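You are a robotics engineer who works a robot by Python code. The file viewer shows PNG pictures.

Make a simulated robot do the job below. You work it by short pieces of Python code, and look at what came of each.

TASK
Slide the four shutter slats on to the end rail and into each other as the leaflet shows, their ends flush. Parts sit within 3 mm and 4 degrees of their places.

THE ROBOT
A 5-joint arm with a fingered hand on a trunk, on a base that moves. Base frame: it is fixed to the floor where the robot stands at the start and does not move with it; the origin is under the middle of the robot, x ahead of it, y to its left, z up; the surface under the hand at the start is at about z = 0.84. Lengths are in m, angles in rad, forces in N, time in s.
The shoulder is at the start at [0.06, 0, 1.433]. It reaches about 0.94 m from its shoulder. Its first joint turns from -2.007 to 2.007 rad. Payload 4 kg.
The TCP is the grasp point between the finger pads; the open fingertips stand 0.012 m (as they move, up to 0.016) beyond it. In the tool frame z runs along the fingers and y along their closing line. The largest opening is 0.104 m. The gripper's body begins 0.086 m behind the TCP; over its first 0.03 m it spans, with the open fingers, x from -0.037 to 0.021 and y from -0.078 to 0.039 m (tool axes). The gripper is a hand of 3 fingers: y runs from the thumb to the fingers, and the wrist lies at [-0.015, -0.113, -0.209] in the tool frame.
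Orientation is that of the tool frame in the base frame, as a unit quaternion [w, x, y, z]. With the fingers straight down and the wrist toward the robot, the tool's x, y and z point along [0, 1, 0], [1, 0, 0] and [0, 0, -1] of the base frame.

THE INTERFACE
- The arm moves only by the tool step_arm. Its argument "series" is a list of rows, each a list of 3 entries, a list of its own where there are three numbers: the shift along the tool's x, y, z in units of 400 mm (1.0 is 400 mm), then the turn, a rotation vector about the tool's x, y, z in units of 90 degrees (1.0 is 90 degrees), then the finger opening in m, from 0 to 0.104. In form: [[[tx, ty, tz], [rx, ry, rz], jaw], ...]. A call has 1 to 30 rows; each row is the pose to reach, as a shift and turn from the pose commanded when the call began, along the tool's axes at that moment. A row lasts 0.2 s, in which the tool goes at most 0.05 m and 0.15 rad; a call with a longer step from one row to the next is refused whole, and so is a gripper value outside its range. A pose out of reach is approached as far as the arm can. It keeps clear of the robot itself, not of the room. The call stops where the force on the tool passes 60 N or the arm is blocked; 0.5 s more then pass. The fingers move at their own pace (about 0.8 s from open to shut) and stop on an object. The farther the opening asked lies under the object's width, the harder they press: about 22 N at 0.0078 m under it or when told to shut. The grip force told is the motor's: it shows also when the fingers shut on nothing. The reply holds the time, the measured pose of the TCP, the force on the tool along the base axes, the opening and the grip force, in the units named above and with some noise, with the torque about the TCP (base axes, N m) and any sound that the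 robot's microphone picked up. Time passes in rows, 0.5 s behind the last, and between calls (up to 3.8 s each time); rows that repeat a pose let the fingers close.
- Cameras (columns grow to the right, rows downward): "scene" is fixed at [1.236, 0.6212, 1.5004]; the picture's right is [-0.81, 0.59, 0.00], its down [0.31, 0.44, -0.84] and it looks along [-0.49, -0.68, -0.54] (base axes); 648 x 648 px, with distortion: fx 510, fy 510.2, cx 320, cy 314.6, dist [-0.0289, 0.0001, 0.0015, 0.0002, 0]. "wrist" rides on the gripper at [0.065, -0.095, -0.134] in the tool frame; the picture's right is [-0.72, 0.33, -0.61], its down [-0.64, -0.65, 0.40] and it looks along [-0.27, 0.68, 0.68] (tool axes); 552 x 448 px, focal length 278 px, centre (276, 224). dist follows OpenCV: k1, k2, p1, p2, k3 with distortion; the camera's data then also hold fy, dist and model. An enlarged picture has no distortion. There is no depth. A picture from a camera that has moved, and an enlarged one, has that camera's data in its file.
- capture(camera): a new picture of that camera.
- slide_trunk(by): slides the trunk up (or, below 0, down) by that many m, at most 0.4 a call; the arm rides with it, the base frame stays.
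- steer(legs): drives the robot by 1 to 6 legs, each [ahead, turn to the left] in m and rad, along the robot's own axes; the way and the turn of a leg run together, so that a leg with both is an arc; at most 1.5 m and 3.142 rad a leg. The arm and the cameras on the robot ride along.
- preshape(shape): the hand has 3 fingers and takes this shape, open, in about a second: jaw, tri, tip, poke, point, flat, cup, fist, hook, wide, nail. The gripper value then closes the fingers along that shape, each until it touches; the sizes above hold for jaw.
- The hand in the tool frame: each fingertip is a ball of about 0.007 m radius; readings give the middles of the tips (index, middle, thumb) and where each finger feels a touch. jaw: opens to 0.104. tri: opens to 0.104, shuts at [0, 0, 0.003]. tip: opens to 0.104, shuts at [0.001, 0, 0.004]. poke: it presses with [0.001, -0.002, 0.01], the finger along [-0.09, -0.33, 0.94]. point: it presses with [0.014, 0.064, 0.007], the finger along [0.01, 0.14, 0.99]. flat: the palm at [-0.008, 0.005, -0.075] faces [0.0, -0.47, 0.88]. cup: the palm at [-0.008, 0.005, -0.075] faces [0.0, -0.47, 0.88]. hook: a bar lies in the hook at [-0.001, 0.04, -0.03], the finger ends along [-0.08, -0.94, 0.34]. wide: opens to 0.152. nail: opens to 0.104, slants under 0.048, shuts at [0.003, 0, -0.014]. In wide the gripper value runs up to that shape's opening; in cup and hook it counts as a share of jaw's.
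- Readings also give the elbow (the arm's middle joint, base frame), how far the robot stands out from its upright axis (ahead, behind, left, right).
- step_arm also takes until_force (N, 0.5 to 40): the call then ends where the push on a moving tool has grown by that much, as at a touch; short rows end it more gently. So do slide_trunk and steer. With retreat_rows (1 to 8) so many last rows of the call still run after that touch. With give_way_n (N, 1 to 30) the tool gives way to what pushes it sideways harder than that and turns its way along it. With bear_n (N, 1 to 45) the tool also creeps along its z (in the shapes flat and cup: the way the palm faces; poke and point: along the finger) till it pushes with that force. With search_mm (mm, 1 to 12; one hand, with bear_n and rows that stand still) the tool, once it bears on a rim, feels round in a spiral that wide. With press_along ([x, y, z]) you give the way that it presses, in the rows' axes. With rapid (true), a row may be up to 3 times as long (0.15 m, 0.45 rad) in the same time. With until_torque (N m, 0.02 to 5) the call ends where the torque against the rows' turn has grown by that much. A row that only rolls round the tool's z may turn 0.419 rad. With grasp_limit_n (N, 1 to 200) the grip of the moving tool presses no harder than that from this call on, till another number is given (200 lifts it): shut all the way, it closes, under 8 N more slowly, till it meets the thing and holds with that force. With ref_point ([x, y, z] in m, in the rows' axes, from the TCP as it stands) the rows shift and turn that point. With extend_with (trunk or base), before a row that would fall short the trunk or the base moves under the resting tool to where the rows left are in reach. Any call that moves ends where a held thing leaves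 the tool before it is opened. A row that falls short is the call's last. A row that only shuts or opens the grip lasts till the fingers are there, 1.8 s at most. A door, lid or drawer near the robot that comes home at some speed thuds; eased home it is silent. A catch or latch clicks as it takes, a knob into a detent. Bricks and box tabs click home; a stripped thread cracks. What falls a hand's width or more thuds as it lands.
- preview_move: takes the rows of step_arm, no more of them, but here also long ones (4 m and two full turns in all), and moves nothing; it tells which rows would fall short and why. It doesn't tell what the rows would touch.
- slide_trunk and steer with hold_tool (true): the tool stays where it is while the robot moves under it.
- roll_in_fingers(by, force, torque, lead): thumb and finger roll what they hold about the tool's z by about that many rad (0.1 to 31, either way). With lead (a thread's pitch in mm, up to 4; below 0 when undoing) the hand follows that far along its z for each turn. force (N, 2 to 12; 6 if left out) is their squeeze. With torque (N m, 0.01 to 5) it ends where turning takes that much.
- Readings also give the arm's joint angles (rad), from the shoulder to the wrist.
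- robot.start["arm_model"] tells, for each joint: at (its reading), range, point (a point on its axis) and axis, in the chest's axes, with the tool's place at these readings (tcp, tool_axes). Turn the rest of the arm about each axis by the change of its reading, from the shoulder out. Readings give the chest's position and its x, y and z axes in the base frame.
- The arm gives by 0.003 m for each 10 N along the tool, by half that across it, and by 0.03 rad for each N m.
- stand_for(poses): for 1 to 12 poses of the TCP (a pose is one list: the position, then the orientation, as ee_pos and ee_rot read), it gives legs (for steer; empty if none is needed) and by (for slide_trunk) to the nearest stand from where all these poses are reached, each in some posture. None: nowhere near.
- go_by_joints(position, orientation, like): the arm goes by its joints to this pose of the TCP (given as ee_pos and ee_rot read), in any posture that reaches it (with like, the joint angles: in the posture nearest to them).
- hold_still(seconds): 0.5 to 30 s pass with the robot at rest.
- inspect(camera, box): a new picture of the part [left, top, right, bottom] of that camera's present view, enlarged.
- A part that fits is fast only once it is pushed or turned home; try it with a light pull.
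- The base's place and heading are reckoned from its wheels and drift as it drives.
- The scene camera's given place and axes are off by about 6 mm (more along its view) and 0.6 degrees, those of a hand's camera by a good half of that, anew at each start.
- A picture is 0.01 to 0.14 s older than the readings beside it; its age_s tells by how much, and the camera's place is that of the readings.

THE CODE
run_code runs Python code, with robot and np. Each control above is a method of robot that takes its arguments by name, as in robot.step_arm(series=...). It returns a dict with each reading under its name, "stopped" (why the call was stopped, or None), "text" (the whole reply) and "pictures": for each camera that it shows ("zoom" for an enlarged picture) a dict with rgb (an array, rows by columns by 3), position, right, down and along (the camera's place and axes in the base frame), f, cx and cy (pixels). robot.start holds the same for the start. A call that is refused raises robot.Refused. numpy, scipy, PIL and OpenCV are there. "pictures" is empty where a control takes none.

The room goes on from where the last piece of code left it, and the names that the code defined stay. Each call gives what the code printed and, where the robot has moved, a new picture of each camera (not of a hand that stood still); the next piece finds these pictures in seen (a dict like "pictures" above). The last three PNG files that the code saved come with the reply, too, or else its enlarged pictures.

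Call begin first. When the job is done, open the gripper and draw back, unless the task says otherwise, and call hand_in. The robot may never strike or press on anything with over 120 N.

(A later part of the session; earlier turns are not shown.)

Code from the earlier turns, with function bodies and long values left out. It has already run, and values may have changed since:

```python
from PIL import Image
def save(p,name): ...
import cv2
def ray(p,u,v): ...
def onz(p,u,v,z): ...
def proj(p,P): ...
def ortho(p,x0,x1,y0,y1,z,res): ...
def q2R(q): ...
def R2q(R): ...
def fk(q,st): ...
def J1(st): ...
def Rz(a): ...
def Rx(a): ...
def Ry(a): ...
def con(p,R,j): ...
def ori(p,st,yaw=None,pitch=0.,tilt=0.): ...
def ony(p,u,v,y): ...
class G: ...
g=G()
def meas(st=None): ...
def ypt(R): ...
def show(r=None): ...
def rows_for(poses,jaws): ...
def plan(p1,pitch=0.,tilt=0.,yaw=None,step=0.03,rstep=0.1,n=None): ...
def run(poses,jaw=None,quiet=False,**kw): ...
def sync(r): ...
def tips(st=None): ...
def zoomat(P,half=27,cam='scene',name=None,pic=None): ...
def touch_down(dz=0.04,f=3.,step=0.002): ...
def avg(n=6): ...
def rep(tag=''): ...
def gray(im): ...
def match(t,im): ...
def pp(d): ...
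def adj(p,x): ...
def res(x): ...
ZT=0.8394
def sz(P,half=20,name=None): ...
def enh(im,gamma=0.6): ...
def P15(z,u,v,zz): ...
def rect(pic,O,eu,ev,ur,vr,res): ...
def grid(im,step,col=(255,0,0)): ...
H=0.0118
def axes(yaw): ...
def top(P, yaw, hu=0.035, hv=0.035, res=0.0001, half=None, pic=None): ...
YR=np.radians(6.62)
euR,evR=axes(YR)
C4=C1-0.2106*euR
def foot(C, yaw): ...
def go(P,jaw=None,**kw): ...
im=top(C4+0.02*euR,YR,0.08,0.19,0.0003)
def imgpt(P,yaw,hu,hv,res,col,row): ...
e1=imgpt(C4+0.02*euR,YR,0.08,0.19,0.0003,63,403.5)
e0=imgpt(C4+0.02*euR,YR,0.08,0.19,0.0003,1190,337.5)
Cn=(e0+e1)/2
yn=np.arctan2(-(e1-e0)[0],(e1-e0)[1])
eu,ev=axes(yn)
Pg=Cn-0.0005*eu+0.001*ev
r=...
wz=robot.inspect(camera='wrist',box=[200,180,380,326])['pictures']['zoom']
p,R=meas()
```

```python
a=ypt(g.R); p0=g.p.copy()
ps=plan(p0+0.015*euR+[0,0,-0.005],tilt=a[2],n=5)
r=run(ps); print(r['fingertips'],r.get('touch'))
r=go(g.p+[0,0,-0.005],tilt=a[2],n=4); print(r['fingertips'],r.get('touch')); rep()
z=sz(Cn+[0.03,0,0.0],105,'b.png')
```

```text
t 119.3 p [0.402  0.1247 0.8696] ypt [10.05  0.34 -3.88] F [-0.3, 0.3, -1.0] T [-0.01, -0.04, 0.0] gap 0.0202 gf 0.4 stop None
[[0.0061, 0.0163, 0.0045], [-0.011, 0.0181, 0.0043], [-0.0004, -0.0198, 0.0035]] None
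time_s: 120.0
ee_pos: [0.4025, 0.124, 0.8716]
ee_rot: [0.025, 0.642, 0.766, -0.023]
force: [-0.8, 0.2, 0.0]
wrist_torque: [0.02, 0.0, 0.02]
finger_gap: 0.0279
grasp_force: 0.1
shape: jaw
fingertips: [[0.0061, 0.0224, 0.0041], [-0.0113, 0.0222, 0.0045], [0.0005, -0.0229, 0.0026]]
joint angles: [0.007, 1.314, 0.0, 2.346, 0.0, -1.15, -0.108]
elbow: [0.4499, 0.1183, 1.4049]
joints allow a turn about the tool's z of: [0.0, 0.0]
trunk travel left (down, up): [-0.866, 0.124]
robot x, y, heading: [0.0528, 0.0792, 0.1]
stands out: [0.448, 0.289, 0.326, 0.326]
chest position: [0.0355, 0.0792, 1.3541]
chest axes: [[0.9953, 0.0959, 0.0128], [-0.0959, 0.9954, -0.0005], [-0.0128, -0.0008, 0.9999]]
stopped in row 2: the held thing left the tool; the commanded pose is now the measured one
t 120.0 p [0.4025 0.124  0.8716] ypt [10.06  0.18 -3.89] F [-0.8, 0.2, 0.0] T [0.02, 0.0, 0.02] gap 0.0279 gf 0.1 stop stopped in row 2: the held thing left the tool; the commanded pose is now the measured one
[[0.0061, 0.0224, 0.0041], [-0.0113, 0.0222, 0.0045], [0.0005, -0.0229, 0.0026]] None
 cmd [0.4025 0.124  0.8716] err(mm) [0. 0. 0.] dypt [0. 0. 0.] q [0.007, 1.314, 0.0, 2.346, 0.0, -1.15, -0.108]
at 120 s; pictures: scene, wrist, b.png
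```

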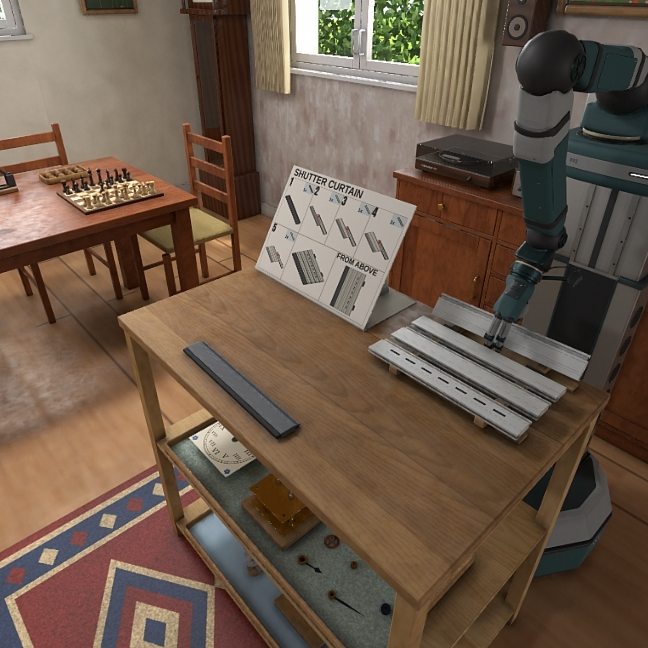

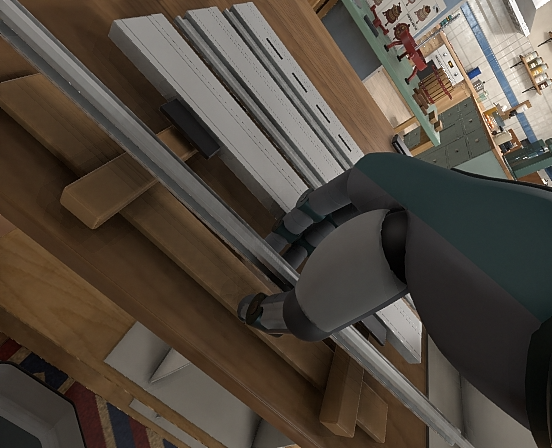

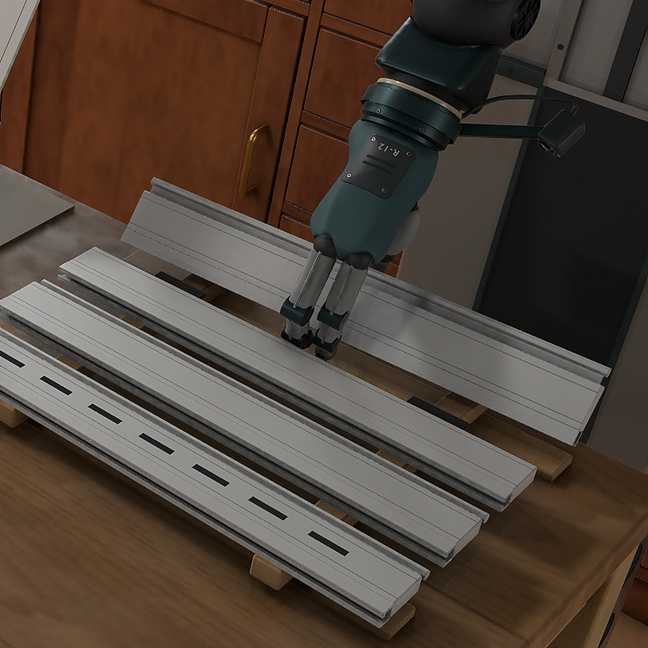

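```python
def urel(P,C=C4): return np.dot(P-C,euR),np.dot(P-C,evR)
print(urel(g.p))
a=ypt(g.R); tl=[]
for j in [0.036,0.043,0.050]:
    r=go(g.p-0.002*euR,jaw=j,tilt=a[2],n=3,grasp_limit_n=200); print(r['fingertips'],r.get('touch'))
    tl.append(sz(Cn+0.16*ev+[0.01,0,0.0],30)['rgb'][::2,::2]); 
Image.fromarray(np.hstack(tl)).save('a.png'); print(urel(g.p))
```

```text
(np.float64(0.006720758450759584), np.float64(0.003907391976563243))
t 120.6 p [0.4015 0.1243 0.8708] ypt [10.06  0.18 -3.89] F [-0.2, 0.1, 0.6] T [-0.01, 0.01, -0.02] gap 0.0333 gf 0.1 stop None
[[0.0059, 0.0248, 0.0039], [-0.0111, 0.0248, 0.0045], [-0.0001, -0.026, 0.0033]] None
t 121.8 p [0.4007 0.125  0.8713] ypt [10.06  0.18 -3.89] F [-0.4, -0.2, -0.4] T [-0.03, -0.05, 0.02] gap 0.0408 gf 0.1 stop None
[[0.0065, 0.0286, 0.0033], [-0.0114, 0.0288, 0.0048], [-0.0001, -0.0297, 0.0032]] None
t 123.0 p [0.3984 0.1246 0.8693] ypt [10.06  0.18 -3.89] F [-0.4, 0.1, -0.3] T [-0.01, -0.01, 0.02] gap 0.0475 gf 0.1 stop None
[[0.0063, 0.0306, 0.0044], [-0.0114, 0.032, 0.0035], [0.0, -0.0324, 0.0026]] None
(np.float64(0.0007207584507595425), np.float64(0.00390739197656324))
at 123 s; pictures: scene, wrist, a.png
```

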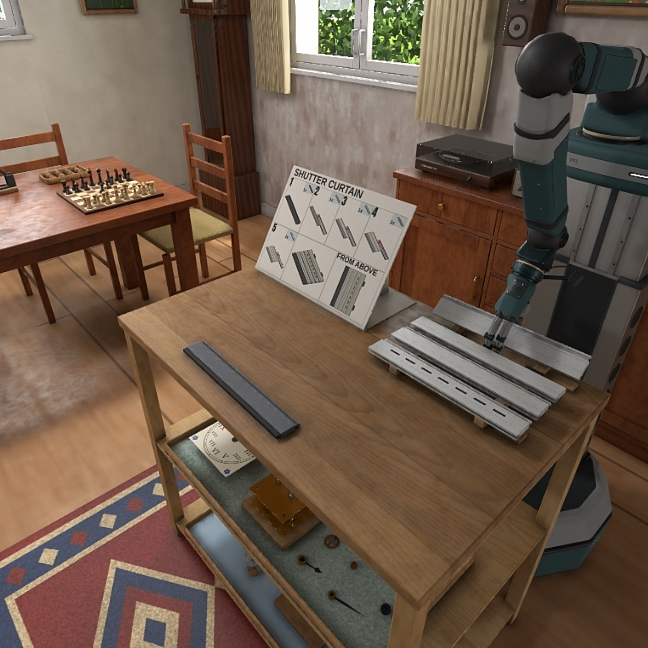

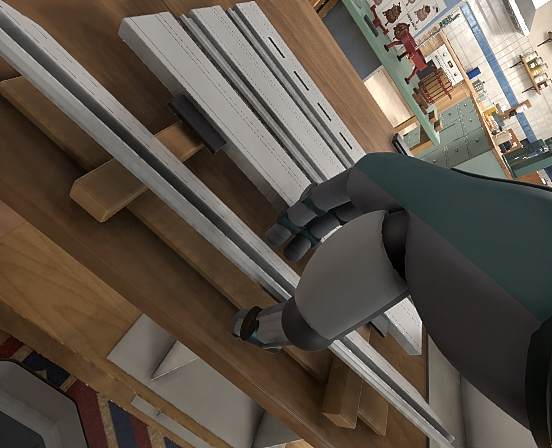

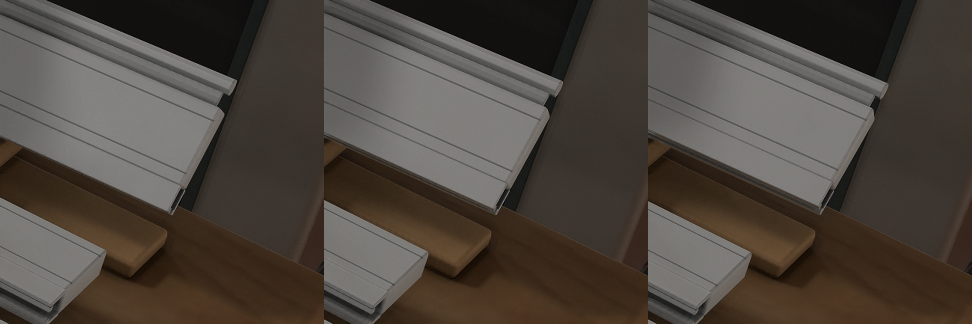

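```python
w=seen['wrist']
for uv in [(78,179),(108,205),(335,404),(356,410)]: print(np.round(urel(onz(w,*uv,0.864)),4))
a=ypt(g.R); tl=[]
for j,du in [(0.057,0),(0.064,0),(0.070,-0.002)]:
    r=go(g.p+du*euR,jaw=j,tilt=a[2],n=3); print(r['fingertips'],r.get('touch'))
    tl.append(sz(Cn+0.16*ev+[0.01,0,0.0],30)['rgb'][::2,::2]); 
Image.fromarray(np.hstack(tl)).save('a.png'); print(urel(g.p))
```

```text
[-0.0281  0.1136]
[-0.0279  0.097 ]
[-0.0271 -0.083 ]
[-0.0202 -0.1046]
t 124.0 p [0.3982 0.1246 0.8693] ypt [10.06  0.18 -3.89] F [-1.0, 0.4, -0.4] T [0.0, 0.01, 0.0] gap 0.0558 gf 0.0 stop None
[[0.006, 0.0345, 0.0039], [-0.0111, 0.0352, 0.0039], [-0.001, -0.036, 0.0025]] None
t 125.0 p [0.3983 0.1245 0.8693] ypt [10.06  0.18 -3.89] F [0.2, -0.2, -0.4] T [-0.02, -0.01, 0.04] gap 0.0648 gf 0.0 stop None
[[0.0061, 0.0391, 0.0044], [-0.0109, 0.0396, 0.0048], [-0.0003, -0.0405, 0.003]] None
t 126.0 p [0.3961 0.1241 0.871 ] ypt [10.06  0.18 -3.89] F [0.2, -0.4, 0.1] T [0.01, -0.01, -0.04] gap 0.0715 gf 0.0 stop None
[[0.0069, 0.0427, 0.0037], [-0.0114, 0.0408, 0.0046], [0.0001, -0.0426, 0.0022]] None
(np.float64(-0.0012792415492404712), np.float64(0.003907391976563239))
at 126 s; pictures: scene, wrist, a.png
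```

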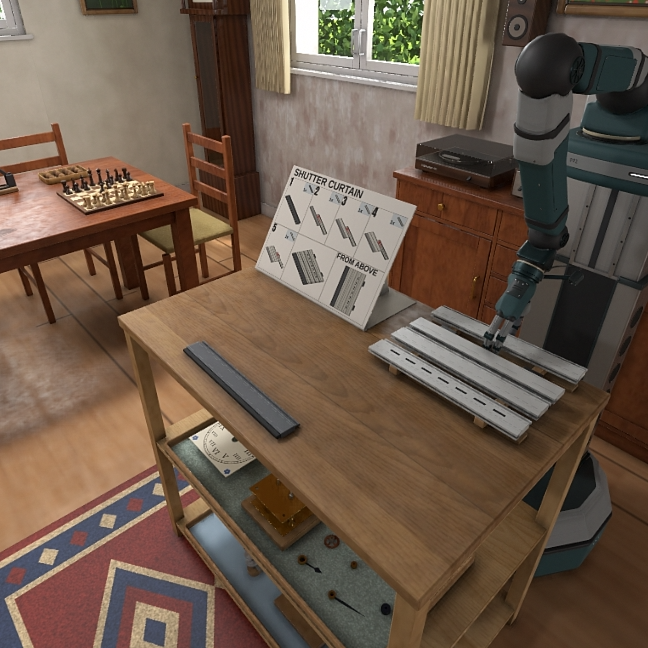

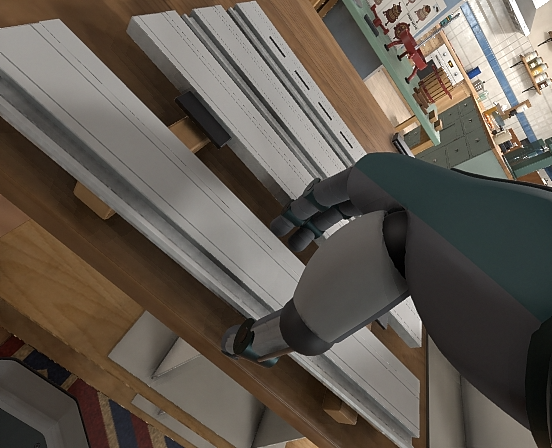

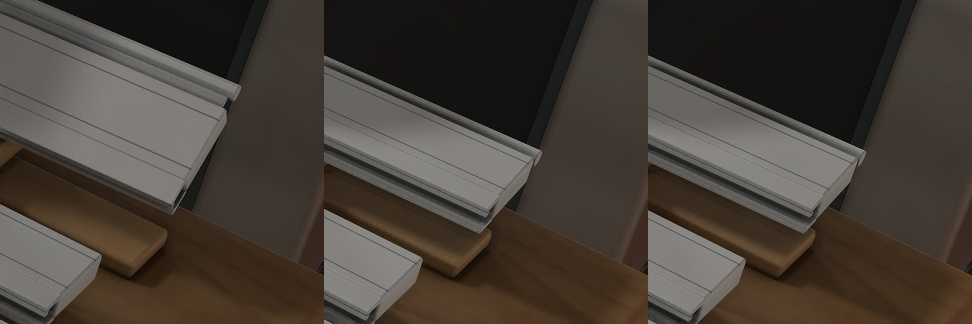

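```python
from scipy.ndimage import gaussian_filter1d
HL=0.1694; LS=0.01067
def subpeak(y,k):
    a,b,c=y[k-1],y[k],y[k+1]; return k+0.5*(a-c)/(a-2*b+c)
def find_u(pic,P,yaw,v0,v1,ur=0.008,bright=False):
    # offset (along eu) of the middle between the two marked lines, in strip v0..v1 about P
    eu,ev=axes(yaw); res=0.00005; hu=ur+LS+0.002
    im=gray(rect(pic,P,ev,eu,(v1,v0),(hu,-hu),res)); pr=np.median(im,axis=1)
    rd=gaussian_filter1d(pr,4,order=2)*(-1 if bright else 1)
    us=hu-np.arange(len(pr))*res; n=int(round(2*LS/res))
    a=np.clip(rd,0,np.percentile(rd,97)); sc=np.sqrt(a[:-n]*a[n:])*(0.05+np.minimum(np.clip(rd[:-n],0,None),np.clip(rd[n:],0,None)))
    k=sc.argmax(); out=[]
    for kk in (k,k+n):
        lo=max(kk-8,1); kk=lo+rd[lo:min(kk+9,len(rd)-1)].argmax(); out.append(hu-subpeak(rd,kk)*res)
    return np.mean(out),out[0]-out[1]
def find_v(pic,P,yaw,vr=0.006,sign=1,hu=0.008):
    # strongest edge along ev near P; sign=+1: brighter toward +v
    eu,ev=axes(yaw); res=0.00005
    im=rect(pic,P,ev,eu,(-vr,vr),(hu,-hu),res).astype(np.float32); pr=np.median(im,axis=0)
    ch=pr[:,2]  # blue separates grey parts from wood
    d=gaussian_filter1d(ch,4,order=1)*sign; k=d[3:-3].argmax()+3
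    return -vr+subpeak(d,k)*res
def end(P,yaw,side,ur=0.008,vr=0.006,bright=False,dbg=None,span=0.02):
    # side=+1: +y end, -1: -y end. P: guess of top-face middle at that end
    eu,ev=axes(yaw); P=np.array(P,float); pic=sz(P-side*0.008*ev,30)
    v0,v1=sorted([-side*(vr+0.002),-side*(vr+0.002+span)])
    du,sp=find_u(pic,P,yaw,v0,v1,ur,bright); P=P+du*eu
    dv=find_v(pic,P-[0,0,H if side>0 else 0],yaw,vr,-side); P=P+dv*ev
    du,sp=find_u(pic,P,yaw,*sorted([-side*0.002,-side*0.014]),0.002,bright); P=P+du*eu
    if abs(sp-2*LS)>0.0005: print('line spacing odd',sp)
    if dbg is not None:
        im=pic['rgb'].copy()
        for q in [P+LS*eu,P-LS*eu,P-[0,0,H]+LS*eu,P-[0,0,H]-LS*eu]: cv2.circle(im,tuple(np.round(proj(pic,q)[0]).astype(int).tolist()),3,(255,0,0),1)
        dbg.append(im[100:548,100:548])
    return P
def slat(C,yaw,bright=False,ur=0.008,vr=0.006,name=None):
    eu,ev=axes(yaw); dbg=[]
    e1=end(C+HL*ev,yaw,1,ur,vr,bright,dbg); e0=end(C-HL*ev,yaw,-1,ur,vr,bright,dbg)
    if name: Image.fromarray(np.hstack(dbg)).save(name)
    d=e1-e0; y=np.arctan2(-d[0],d[1]); print('slat C',(e0+e1)/2,'yaw',np.degrees(y).round(2),'len',np.linalg.norm(d).round(4))
    return (e0+e1)/2,y,e0,e1
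ZS=ZT+H
RC,RY,R0e,R1e=slat(np.array([0.91755,-0.11035,ZS]),np.radians(5.06),True,name='a.png'); print(R0e,R1e)
Cn,yn,_,_=slat(C4-0.003*euR,np.radians(9.),ur=0.012,name='b.png'); print(urel(Cn))
```

```text
slat C [ 0.9175 -0.1103  0.8512] yaw 5.07 len 0.3384
[ 0.9324 -0.2789  0.8512] [0.9025 0.0582 0.8512]
slat C [0.3935 0.122  0.8755] yaw 8.86 len 0.3388
(np.float64(-0.002488646186494071), np.float64(0.002925287456128871))
at 126 s; pictures: a.png, b.png
```

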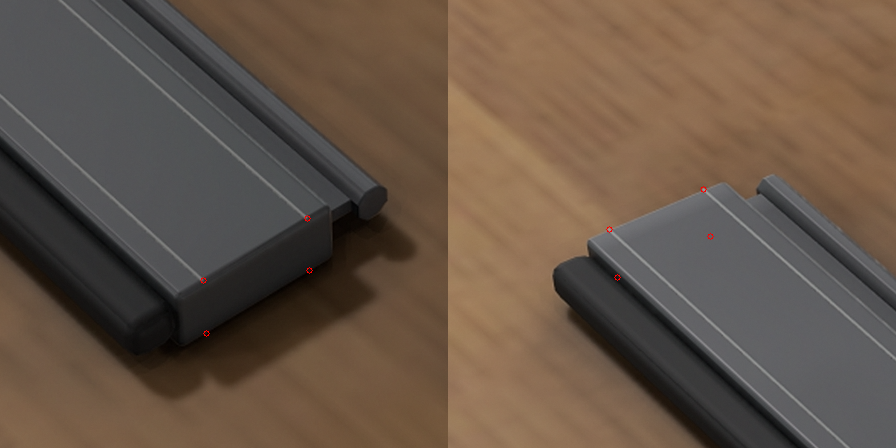

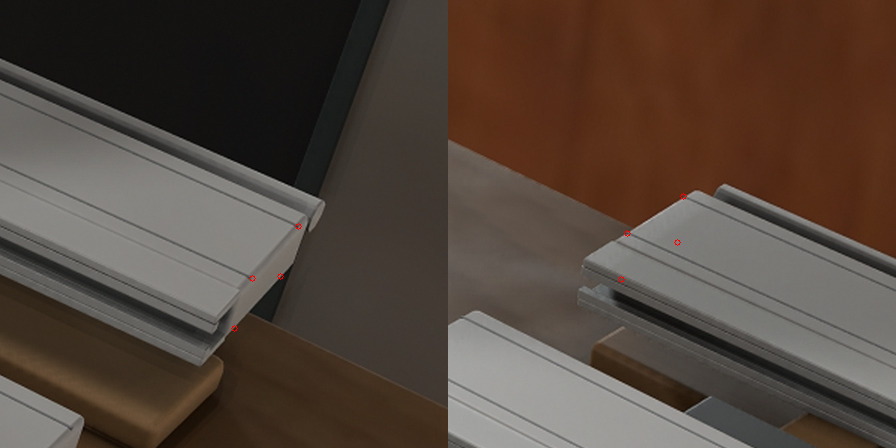

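```python
eu,ev=axes(yn); Pg=Cn-0.001*eu+0.001*ev; Pg[2]=0.869
def fix():
    # take over the measured position as the estimate of the commanded one
    g.p=meas()[0]
go(Pg,jaw=0.066,yaw=yn,n=3); rep()
tl=[]
for j in [0.060,0.056,0.0525,0.049]:
    r=run([(g.p,g.R)]*3,jaw=j); print(r['fingertips'],r.get('touch'))
    tl.append(sz(Cn+0.16*ev,20)['rgb'][::2,::2])
    if r['grasp_force']>2.5: break
Image.fromarray(np.hstack(tl)).save('a.png')
```

```text
t 127.1 p [0.394  0.1235 0.8683] ypt [ 9.16  0.26 -3.23] F [0.0, 0.7, 0.1] T [0.01, -0.02, 0.0] gap 0.0683 gf 0.1 stop None
 cmd [0.3923 0.1228 0.869 ] err(mm) [ 1.7  0.7 -0.7] dypt [ 0.31  0.26 -0.29] q [0.01, 1.339, 0.0, 2.358, 0.0, -1.185, -0.091]
t 128.0 p [0.394  0.1235 0.8683] ypt [ 9.16  0.26 -3.23] F [-0.5, -0.4, -0.3] T [-0.03, 0.01, -0.03] gap 0.0612 gf 0.1 stop None
[[0.0059, 0.037, 0.004], [-0.0105, 0.0372, 0.0038], [-0.0001, -0.0364, 0.0031]] None
t 129.0 p [0.394  0.1235 0.8683] ypt [ 9.16  0.26 -3.23] F [0.0, 0.2, -1.8] T [-0.01, 0.01, 0.0] gap 0.0555 gf 0.0 stop None
[[0.0062, 0.0341, 0.0035], [-0.011, 0.0347, 0.0032], [-0.0003, -0.0363, 0.0037]] None
t 129.8 p [0.3941 0.1235 0.8683] ypt [ 9.16  0.26 -3.23] F [1.0, -0.3, 0.2] T [0.03, 0.01, 0.01] gap 0.0534 gf 0.0 stop None
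[[0.0053, 0.034, 0.0039], [-0.0113, 0.034, 0.0041], [-0.0001, -0.0336, 0.0031]] None
t 131.1 p [0.3942 0.1235 0.8684] ypt [ 9.17  0.17 -3.16] F [0.1, 0.0, 1.0] T [0.01, -0.05, -0.01] gap 0.0492 gf 0.7 stop None
[[0.0057, 0.0319, 0.0041], [-0.011, 0.034, 0.0042], [0.0001, -0.0319, 0.0027]] [[0.006, 0.0266, 0.0042], [-0.0115, 0.0269, 0.0038], [-0.0003, -0.0268, -0.0008]]
at 131 s; pictures: scene, wrist, a.png
```

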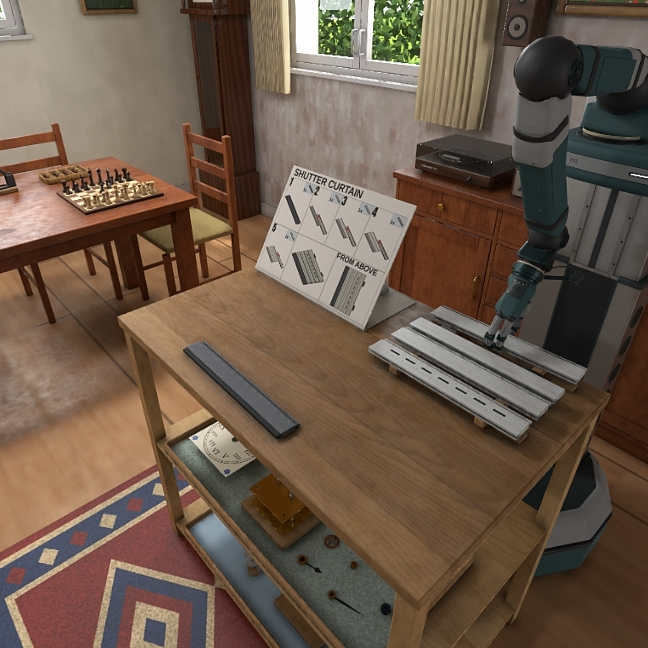

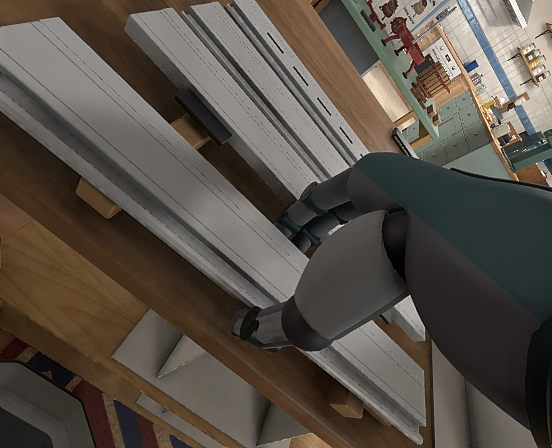

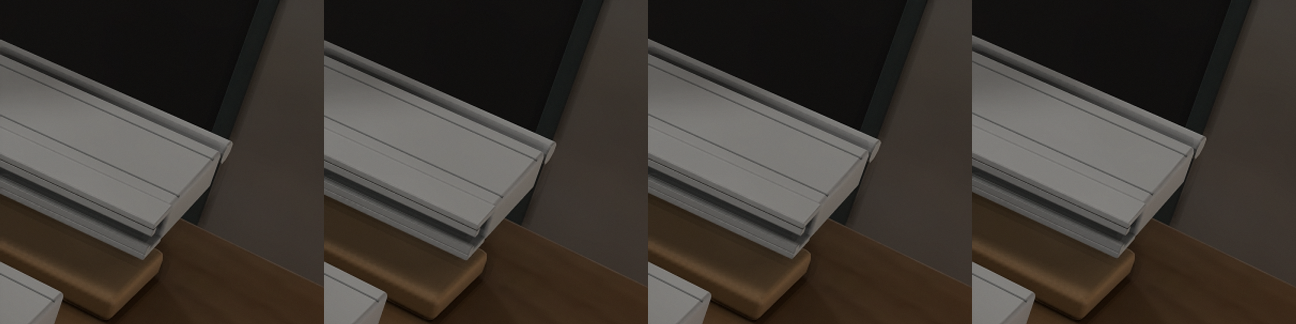

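```python
tl=[]
def two(Ca,evv):
    return np.vstack([sz(Ca+0.16*evv,20)['rgb'][::2,::2],sz(Ca-0.16*evv,20)['rgb'][::2,::2]])
tl.append(two(Cn,ev))
r=run([(g.p,g.R)]*3,jaw=0.0457); print(r['fingertips'],r.get('touch')); tl.append(two(Cn,ev))
a=ypt(g.R)
if r['finger_gap']>0.04:
    r=go(g.p+[0,0,0.005],tilt=a[2],n=4); print(r['fingertips'],r.get('touch')); tl.append(two(Cn,ev))
    r=robot.hold_still(seconds=2); g.st=r; show(); print(r['mean force'],r['fingertips'],r.get('touch')); tl.append(two(Cn,ev))
Image.fromarray(np.hstack(tl)).save('a.png')
```

```text
t 132.3 p [0.3941 0.1236 0.8683] ypt [ 9.17  0.17 -3.16] F [0.2, -0.3, 0.5] T [0.03, -0.03, 0.01] gap 0.0482 gf 6.9 stop None
[[0.0058, 0.0313, 0.0046], [-0.0114, 0.0308, 0.0045], [-0.0004, -0.031, 0.0022]] [[0.0055, 0.0256, 0.0037], [-0.0105, 0.0257, 0.0033], [0.0004, -0.0275, -0.003]]
t 133.3 p [0.391  0.1231 0.8729] ypt [ 9.16  0.26 -3.23] F [-0.6, 0.1, -0.3] T [0.01, 0.0, 0.02] gap 0.0481 gf 7.1 stop None
[[0.0058, 0.0313, 0.0046], [-0.0114, 0.0308, 0.0045], [-0.0004, -0.031, 0.0022]] [[0.0058, 0.0261, 0.004], [-0.011, 0.0258, 0.0031], [-0.0007, -0.0274, -0.003]]
t 135.3 p [0.3913 0.1236 0.8734] ypt [ 9.08  0.24 -3.07] F [-0.3, 0.3, -1.1] T [0.02, -0.05, -0.04] gap 0.0481 gf 7.2 stop None
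[0.04, 0.06, -0.69] [[0.0058, 0.0313, 0.0046], [-0.0114, 0.0308, 0.0045], [-0.0004, -0.031, 0.0022]] [[0.0052, 0.0257, 0.0038], [-0.011, 0.026, 0.0034], [-0.0007, -0.0281, -0.0025]]
at 135 s; pictures: scene, wrist, a.png
```

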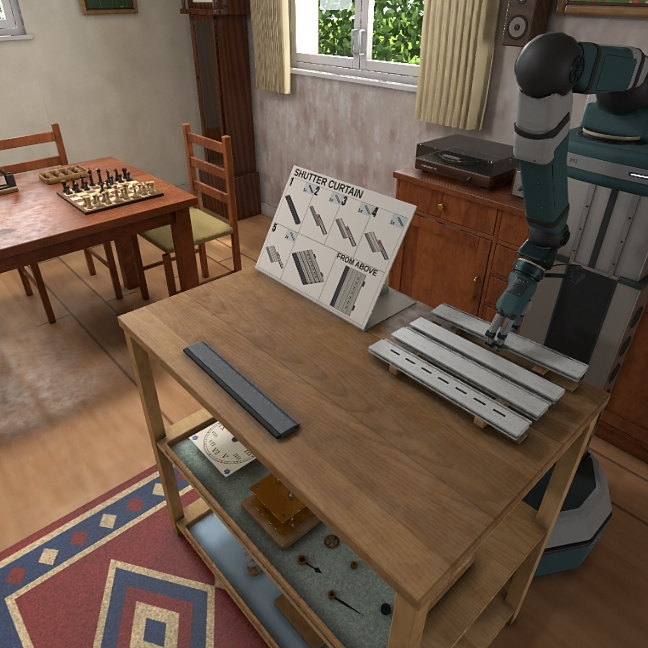

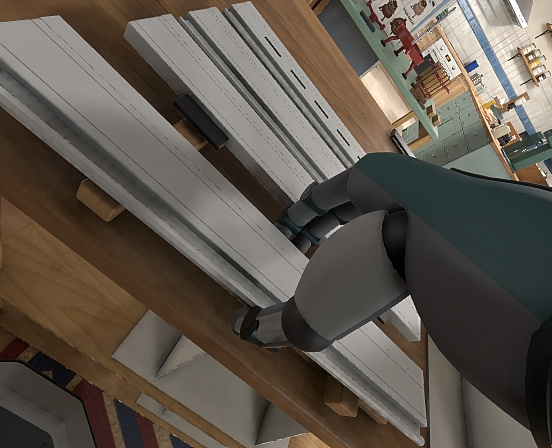

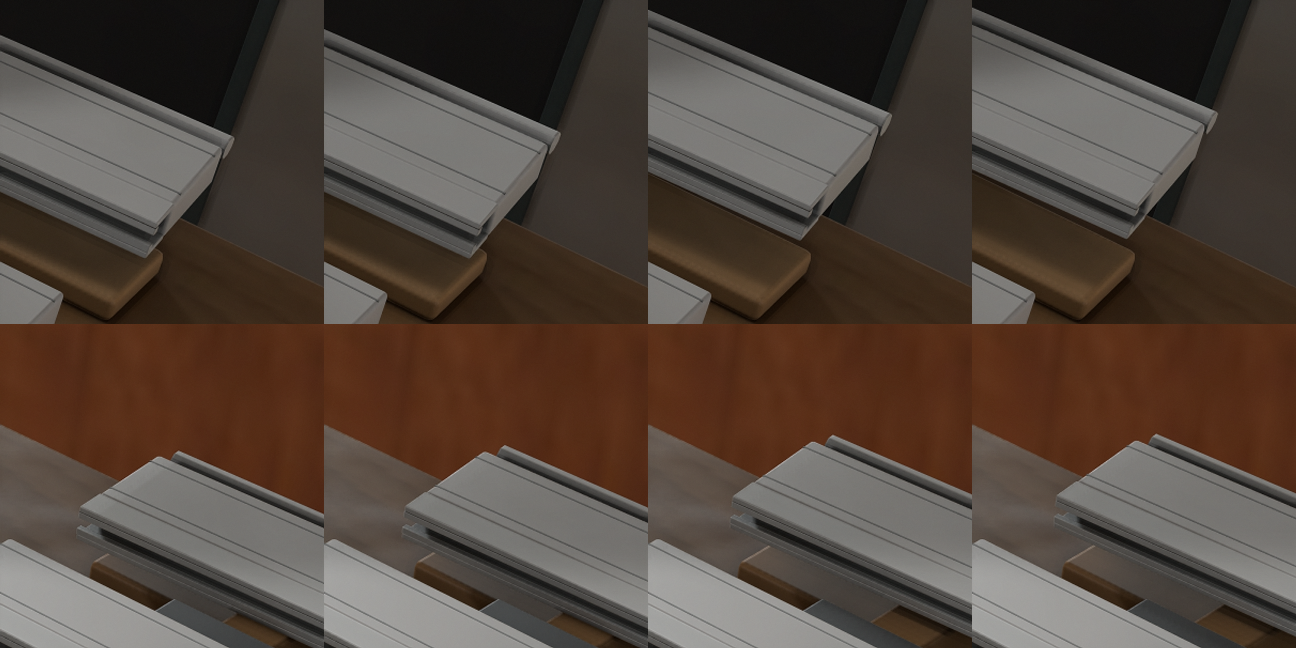

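```python
a=ypt(g.R); TL=a[2]
r=go([g.p[0]+0.004,g.p[1],0.912],tilt=TL,step=0.006); print(r.get('touch'))
if not r['stopped'] and r['finger_gap']>0.044:
    r=go([0.50,0.135,0.92],tilt=TL,step=0.012); print(r.get('touch'))
if not r['stopped'] and r['finger_gap']>0.044:
    r=go([0.73,0.20,0.915],tilt=TL,step=0.015); print(r.get('touch'))
```

```text
t 137.1 p [0.3977 0.125  0.9121] ypt [ 9.16  0.25 -3.07] F [0.0, -1.1, -0.1] T [-0.01, 0.01, 0.04] gap 0.0481 gf 7.2 stop None
[[0.0067, 0.0257, 0.0045], [-0.0106, 0.0261, 0.0022], [0.0001, -0.0286, -0.0033]]
t 139.4 p [0.5013 0.1351 0.9208] ypt [ 9.16  0.23 -2.91] F [0.6, -0.4, -0.5] T [-0.02, 0.02, -0.01] gap 0.0481 gf 6.4 stop None
[[0.0062, 0.0261, 0.0028], [-0.0115, 0.0266, 0.0032], [0.0002, -0.028, -0.0031]]
t 143.0 p [0.7306 0.2015 0.9145] ypt [13.32  0.2  -3.08] F [0.9, -0.1, -0.8] T [0.01, -0.01, 0.02] gap 0.0482 gf 6.9 stop None
[[0.0064, 0.0264, 0.0029], [-0.011, 0.0265, 0.0025], [0.0004, -0.0285, -0.0041]]
at 143 s; pictures: scene, wrist
```

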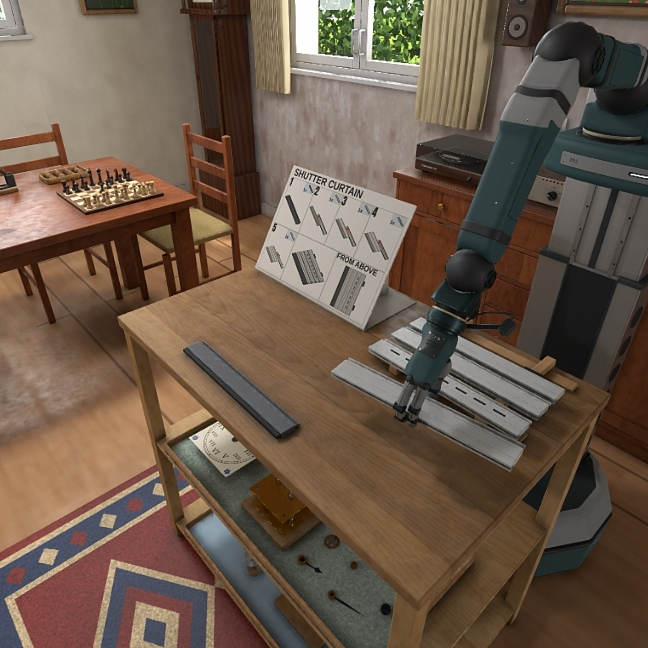

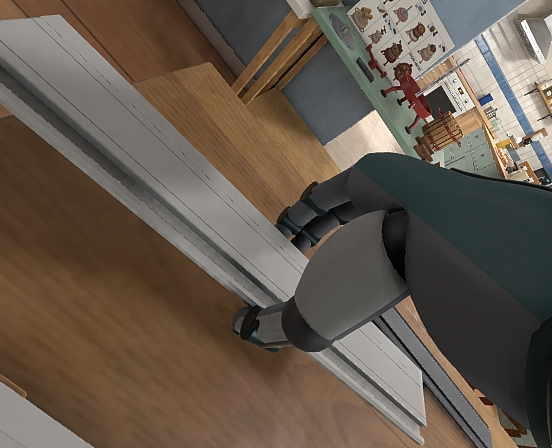

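```python
r=robot.slide_trunk(by=-0.17,hold_tool=True); sync(r); show(); print(r.get('touch'),r['chest position'])
EU,EV=axes(RY); ORG=R1e.copy(); PITCH=0.0436
def A(u,v,z): 
    P=ORG+u*EU+v*EV; P[2]=z; return P
def uv(P): return np.array([np.dot(P-ORG,EU),np.dot(P-ORG,EV)])
if r['finger_gap']>0.044:
    r=go(A(-PITCH-0.025,0.192,0.885),tilt=np.radians(-0.5),step=0.012); rep(); print(r.get('touch'))
    r=go(A(-PITCH-0.025,0.192,0.862),tilt=np.radians(-0.5),step=0.005); rep(); print(r.get('touch'))
z=sz(A(-PITCH-0.02,0.17,0.86),125,'a.png')
```

```text
t 144.9 p [0.73   0.2031 0.9151] ypt [13.23  0.03 -3.09] F [-0.3, 0.7, 0.1] T [-0.03, -0.03, -0.01] gap 0.0482 gf 6.1 stop None
[[0.0059, 0.0262, 0.0028], [-0.0105, 0.0261, 0.003], [0.0001, -0.0276, -0.0039]] [0.0356, 0.0793, 1.3541]
t 147.9 p [0.818  0.2415 0.886 ] ypt [11.86 -0.33 -0.77] F [0.1, 0.7, -1.9] T [0.0, -0.01, 0.01] gap 0.0418 gf 2.5 stop None
 cmd [0.8172 0.2434 0.885 ] err(mm) [ 0.8 -1.9  1. ] dypt [-0.21 -0.33 -0.27] q [-0.098, 1.616, 0.0, 0.712, 0.0, 0.176, -0.016]
[[0.0066, 0.0234, 0.0026], [-0.0112, 0.0235, 0.0027], [0.0003, -0.027, -0.0172]]
time_s: 149.6
ee_pos: [0.8156, 0.2426, 0.8666]
ee_rot: [0.007, 0.63, 0.776, -0.001]
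force: [0.1, 0.8, 0.4]
wrist_torque: [-0.03, 0.01, 0.02]
finger_gap: 0.0454
grasp_force: 0.0
shape: jaw
fingertips: [[0.0061, 0.0297, 0.0042], [-0.0117, 0.0302, 0.0038], [-0.0003, -0.0315, 0.0031]]
joint angles: [-0.099, 1.679, 0.0, 0.641, 0.0, 0.185, -0.014]
elbow: [0.4414, 0.152, 1.2802]
joints allow a turn about the tool's z of: [0.0, 0.0]
trunk travel left (down, up): [-0.866, 0.124]
robot x, y, heading: [0.0528, 0.0792, 0.1]
stands out: [0.84, 0.289, 0.326, 0.326]
chest position: [0.0357, 0.0795, 1.3541]
chest axes: [[0.9953, 0.0959, 0.0127], [-0.0959, 0.9954, -0.0006], [-0.0127, -0.0006, 0.9999]]
stopped in row 5: the held thing left the tool; the commanded pose is now the measured one
t 149.6 p [0.8156 0.2426 0.8666] ypt [11.86 -0.42 -0.7 ] F [0.1, 0.8, 0.4] T [-0.03, 0.01, 0.02] gap 0.0454 gf 0.0 stop stopped in row 5: the held thing left the tool; the commanded pose is now the measured one
 cmd [0.8156 0.2426 0.8666] err(mm) [0. 0. 0.] dypt [0. 0. 0.] q [-0.099, 1.679, 0.0, 0.641, 0.0, 0.185, -0.014]
None
at 150 s; pictures: scene, wrist, a.png
```

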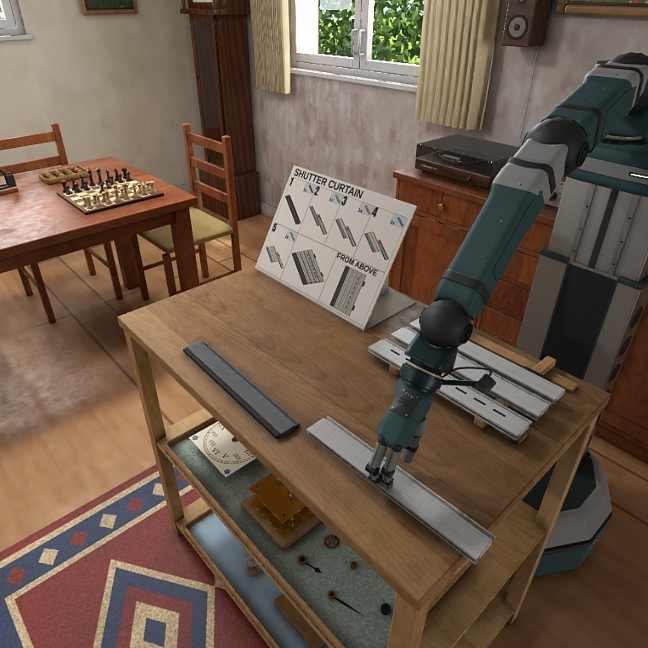

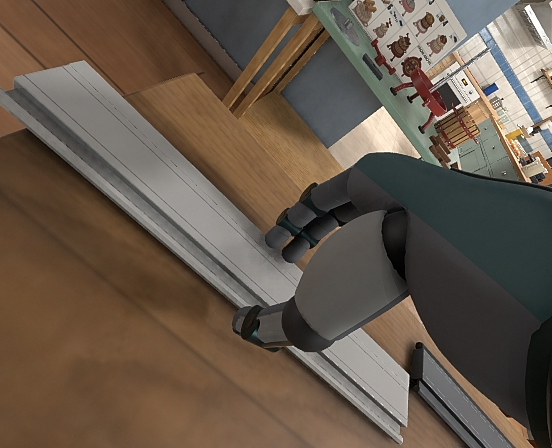

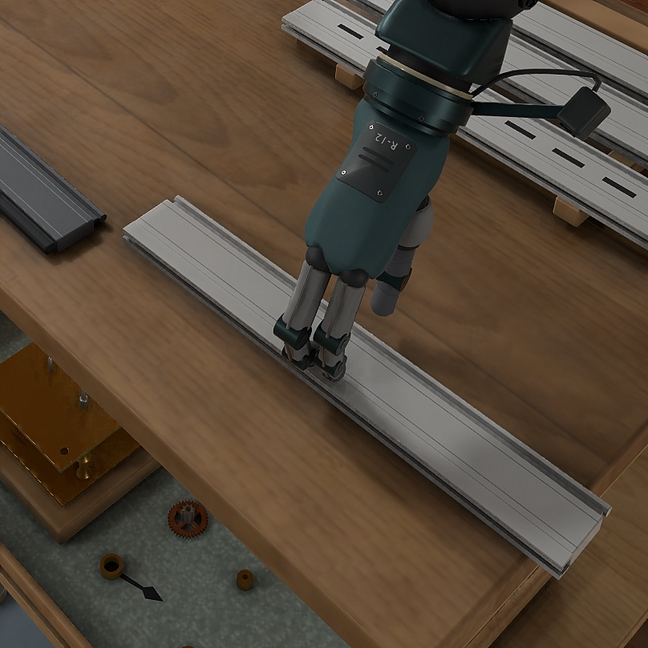

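```python
go(A(-0.12,0.17,0.93),jaw=0.075); 
r=robot.slide_trunk(by=-0.15,hold_tool=True); sync(r); print(r['text'])
im=top(A(-0.05,0.17,ZS),RY,0.08,0.22,0.0004); Image.fromarray(grid(im,100)).save('a.png')
```

```text
t 151.2 p [0.7688 0.2181 0.9319] ypt [ 9.98  0.18 -0.15] F [0.8, 0.2, 0.0] T [0.02, -0.01, -0.01] gap 0.0739 gf 0.0 stop None
time_s: 153.2
ee_pos: [0.7693, 0.2179, 0.9323]
ee_rot: [0.0, 0.643, 0.766, -0.002]
force: [0.6, 0.3, 0.6]
wrist_torque: [0.01, -0.01, 0.0]
finger_gap: 0.0739
grasp_force: 0.0
shape: jaw
fingertips: [[0.0063, 0.0452, 0.0037], [-0.0118, 0.0451, 0.0041], [-0.0002, -0.0456, 0.0026]]
joint angles: [-0.075, 1.3, 0.0, 1.234, 0.0, -0.023, -0.003]
elbow: [0.4446, 0.145, 1.3988]
out of reach, approached as far as the arm can: row 1
trunk travel left (down, up): [-0.858, 0.132]
robot x, y, heading: [0.0528, 0.0792, 0.1]
stands out: [0.799, 0.289, 0.326, 0.326]
chest position: [0.0357, 0.0815, 1.3471]
chest axes: [[0.9953, 0.0959, 0.0127], [-0.0959, 0.9954, -0.0005], [-0.0127, -0.0007, 0.9999]]
at 153 s; pictures: scene, wrist, a.png
```

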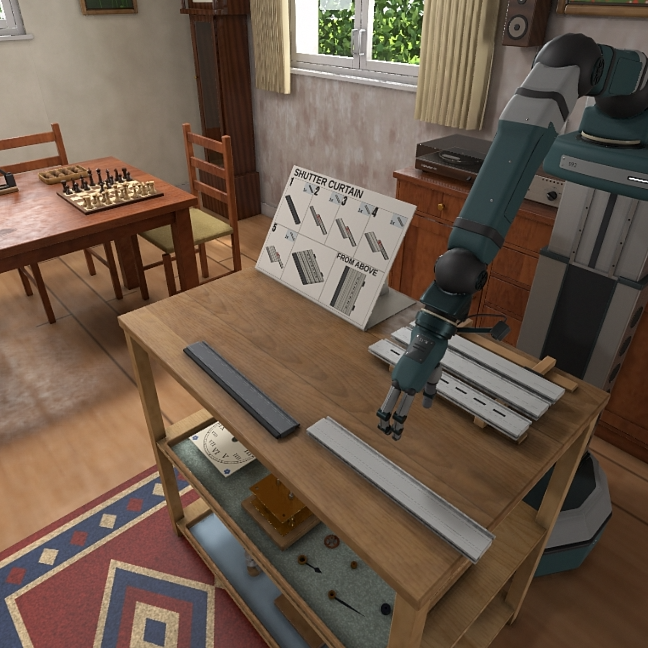

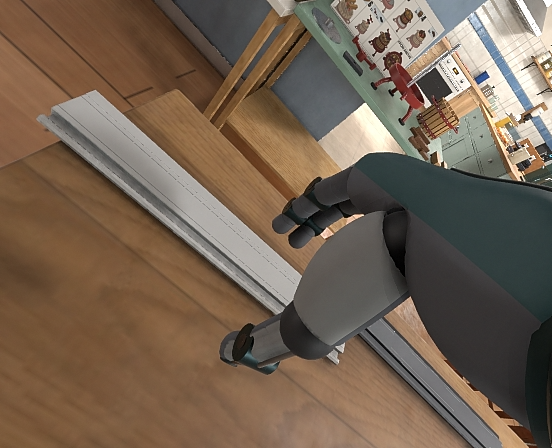

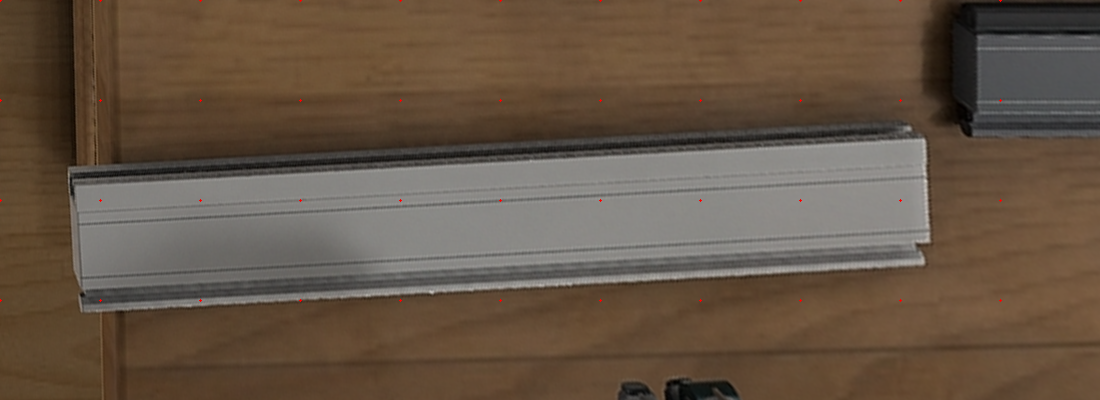

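```python
go(A(-0.12,0.17,1.06)); r=robot.slide_trunk(by=-0.15); sync(r); show(); print(r['chest position'],J1(r))
class SL: pass
s=SL(); s.C=A(-0.061,0.188,ZS); s.y=RY+np.radians(3.1)
def ms(name=None,ur=0.008,vr=0.006):
    s.C,s.y,s.e0,s.e1=slat(s.C,s.y,name=name,ur=ur,vr=vr); print('  lead',(uv(s.e0)*1000).round(2),'trail',(uv(s.e1)*1000).round(2))
ms('a.png')
def u_at(v):
    a,b=uv(s.e0),uv(s.e1); return a[0]+(b[0]-a[0])*(v-a[1])/(b[1]-a[1])
PT=np.radians(-2.5)
v=0.27
go(A(u_at(v)+0.003,v,0.885),jaw=0.08,pitch=PT); rep()
r=touch_down(0.02,3,0.002) if False else go(A(u_at(v)+0.003,v,0.866),pitch=PT,step=0.005); rep()
z=sz(A(u_at(v),v,0.855),50,'b.png')
```

```text
t 154.7 p [0.7679 0.2151 1.0577] ypt [ 9.98  0.18 -0.15] F [-0.6, -0.3, -0.4] T [-0.01, -0.01, -0.03] gap 0.0739 gf 0.1 stop None
t 157.1 p [0.766  0.2146 0.9084] ypt [ 9.98  0.18 -0.15] F [-0.6, -0.6, 0.8] T [0.01, 0.0, 0.0] gap 0.0739 gf 0.0 stop None
[0.0366, 0.0801, 1.1962] [0.1149 0.0874 1.0939]
slat C [0.8252 0.2413 0.8512] yaw 8.26 len 0.34
  lead [-51.34  19.49] trail [-70.27 358.94]
t 158.6 p [0.8157 0.3229 0.8856] ypt [16.92 -2.64  0.1 ] F [0.4, 0.5, 0.8] T [0.01, -0.02, 0.0] gap 0.0787 gf 0.0 stop None
 cmd [0.8166 0.3216 0.885 ] err(mm) [-0.9  1.3  0.6] dypt [-0.37 -0.14  0.1 ] q [-0.204, 1.229, 0.0, 1.025, 0.0, 0.211, 0.005]
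t 160.3 p [0.8172 0.3241 0.8683] ypt [16.99 -2.7   0.01] F [-0.2, -0.4, 0.0] T [0.04, -0.05, -0.01] gap 0.0787 gf 0.0 stop None
 cmd [0.8166 0.3216 0.866 ] err(mm) [0.6 2.5 2.3] dypt [-0.28 -0.2   0.01] q [-0.202, 1.276, 0.0, 0.984, 0.0, 0.199, 0.005]
at 160 s; pictures: scene, wrist, a.png, b.png
```

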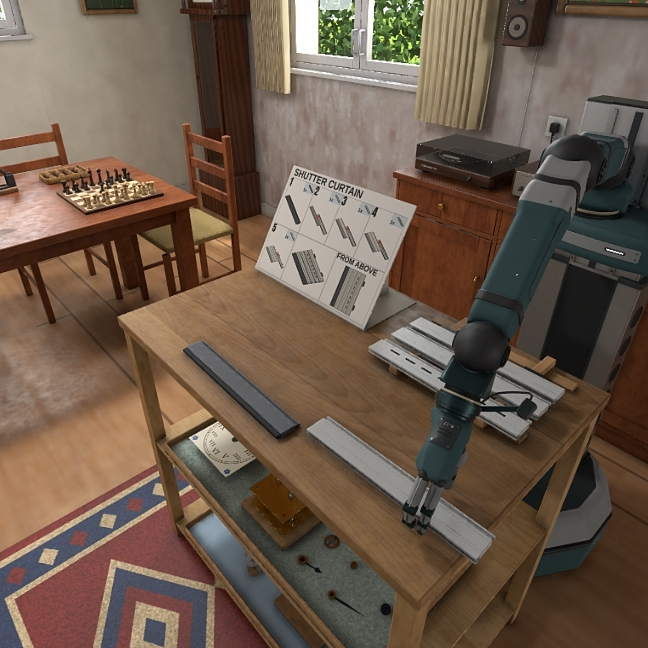

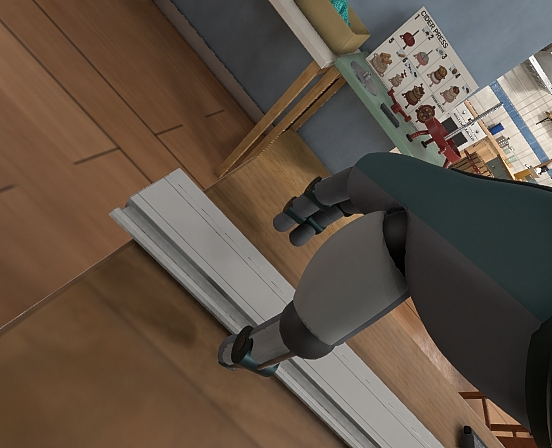

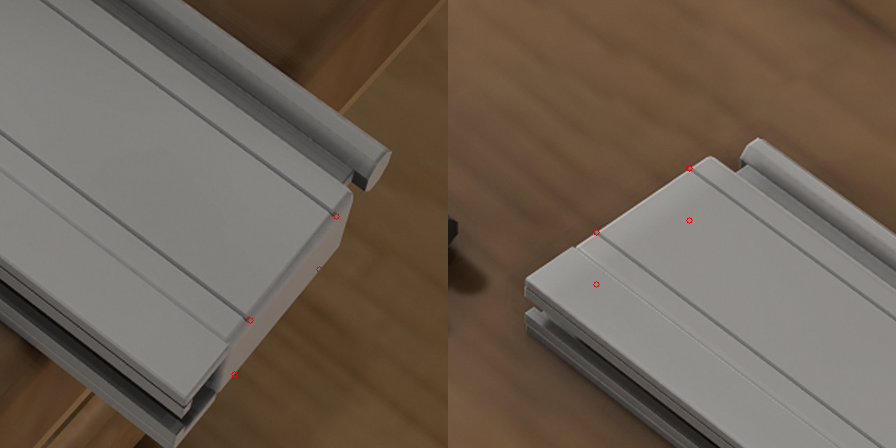

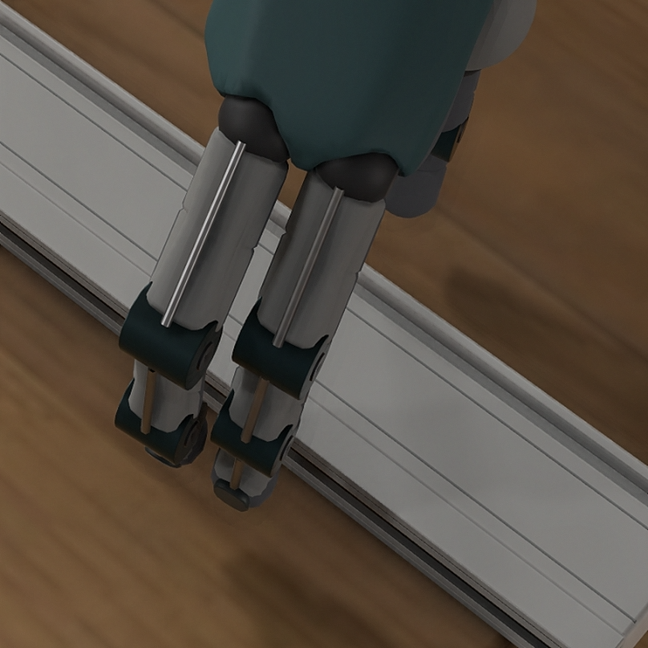

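```python
def settle_z(maxd=0.018):
    r=touch_down(maxd,2.5,0.0008); print('touch',r.get('touch'))
    ok=r['stopped'] is not None
    a=ypt(g.R); g.zt=g.p[2]
    go(g.p+[0,0,0.0012],pitch=a[1],tilt=0,quiet=True)
    return ok
def shift(du,dv=0,dz=0,step=0.003,**kw):
    a=ypt(g.R); return go(g.p+du*EU+dv*EV+[0,0,dz],pitch=kw.pop('pitch',a[1]),step=step,quiet=True,**kw)
def thumb_gap():
    T=tips()[2]; u,v=uv(T); return u_at(v)-0.0274-0.0068-u, v
settle_z(); print(tips(),thumb_gap())
gp,v=thumb_gap()
shift(gp+0.015); print(thumb_gap(), g.st.get('touch')); 
s.C=s.C+0.010*EU; s.y-=np.radians(3.2); ms('a.png'); print(thumb_gap())
```

```text
t 164.9 p [0.8189 0.3222 0.8539] ypt [16.83 -2.61 -0.06] F [0.2, -0.2, 1.3] T [-0.01, 0.03, 0.01] gap 0.0831 gf 0.0 stop stopped in row 20: the force on the tool changed by as much as was asked; the commanded pose now lies on the row's line, as far along as the tool got
touch [None, None, [0.0036, -0.0541, 0.0098]]
[[0.8625 0.342  0.8521]
 [0.8672 0.3247 0.8519]
 [0.773  0.3082 0.849 ]] (np.float64(0.00792123570755729), np.float64(0.2604706800067638))
(np.float64(-0.015670177180986844), np.float64(0.2615115739591)) None
slat C [0.8375 0.2421 0.8512] yaw 5.54 len 0.3398
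  lead [-47.12  19.02] trail [-49.88 358.85]
(np.float64(7.618289484809249e-05), np.float64(0.2615115739591))
at 168 s; pictures: scene, wrist, a.png
```

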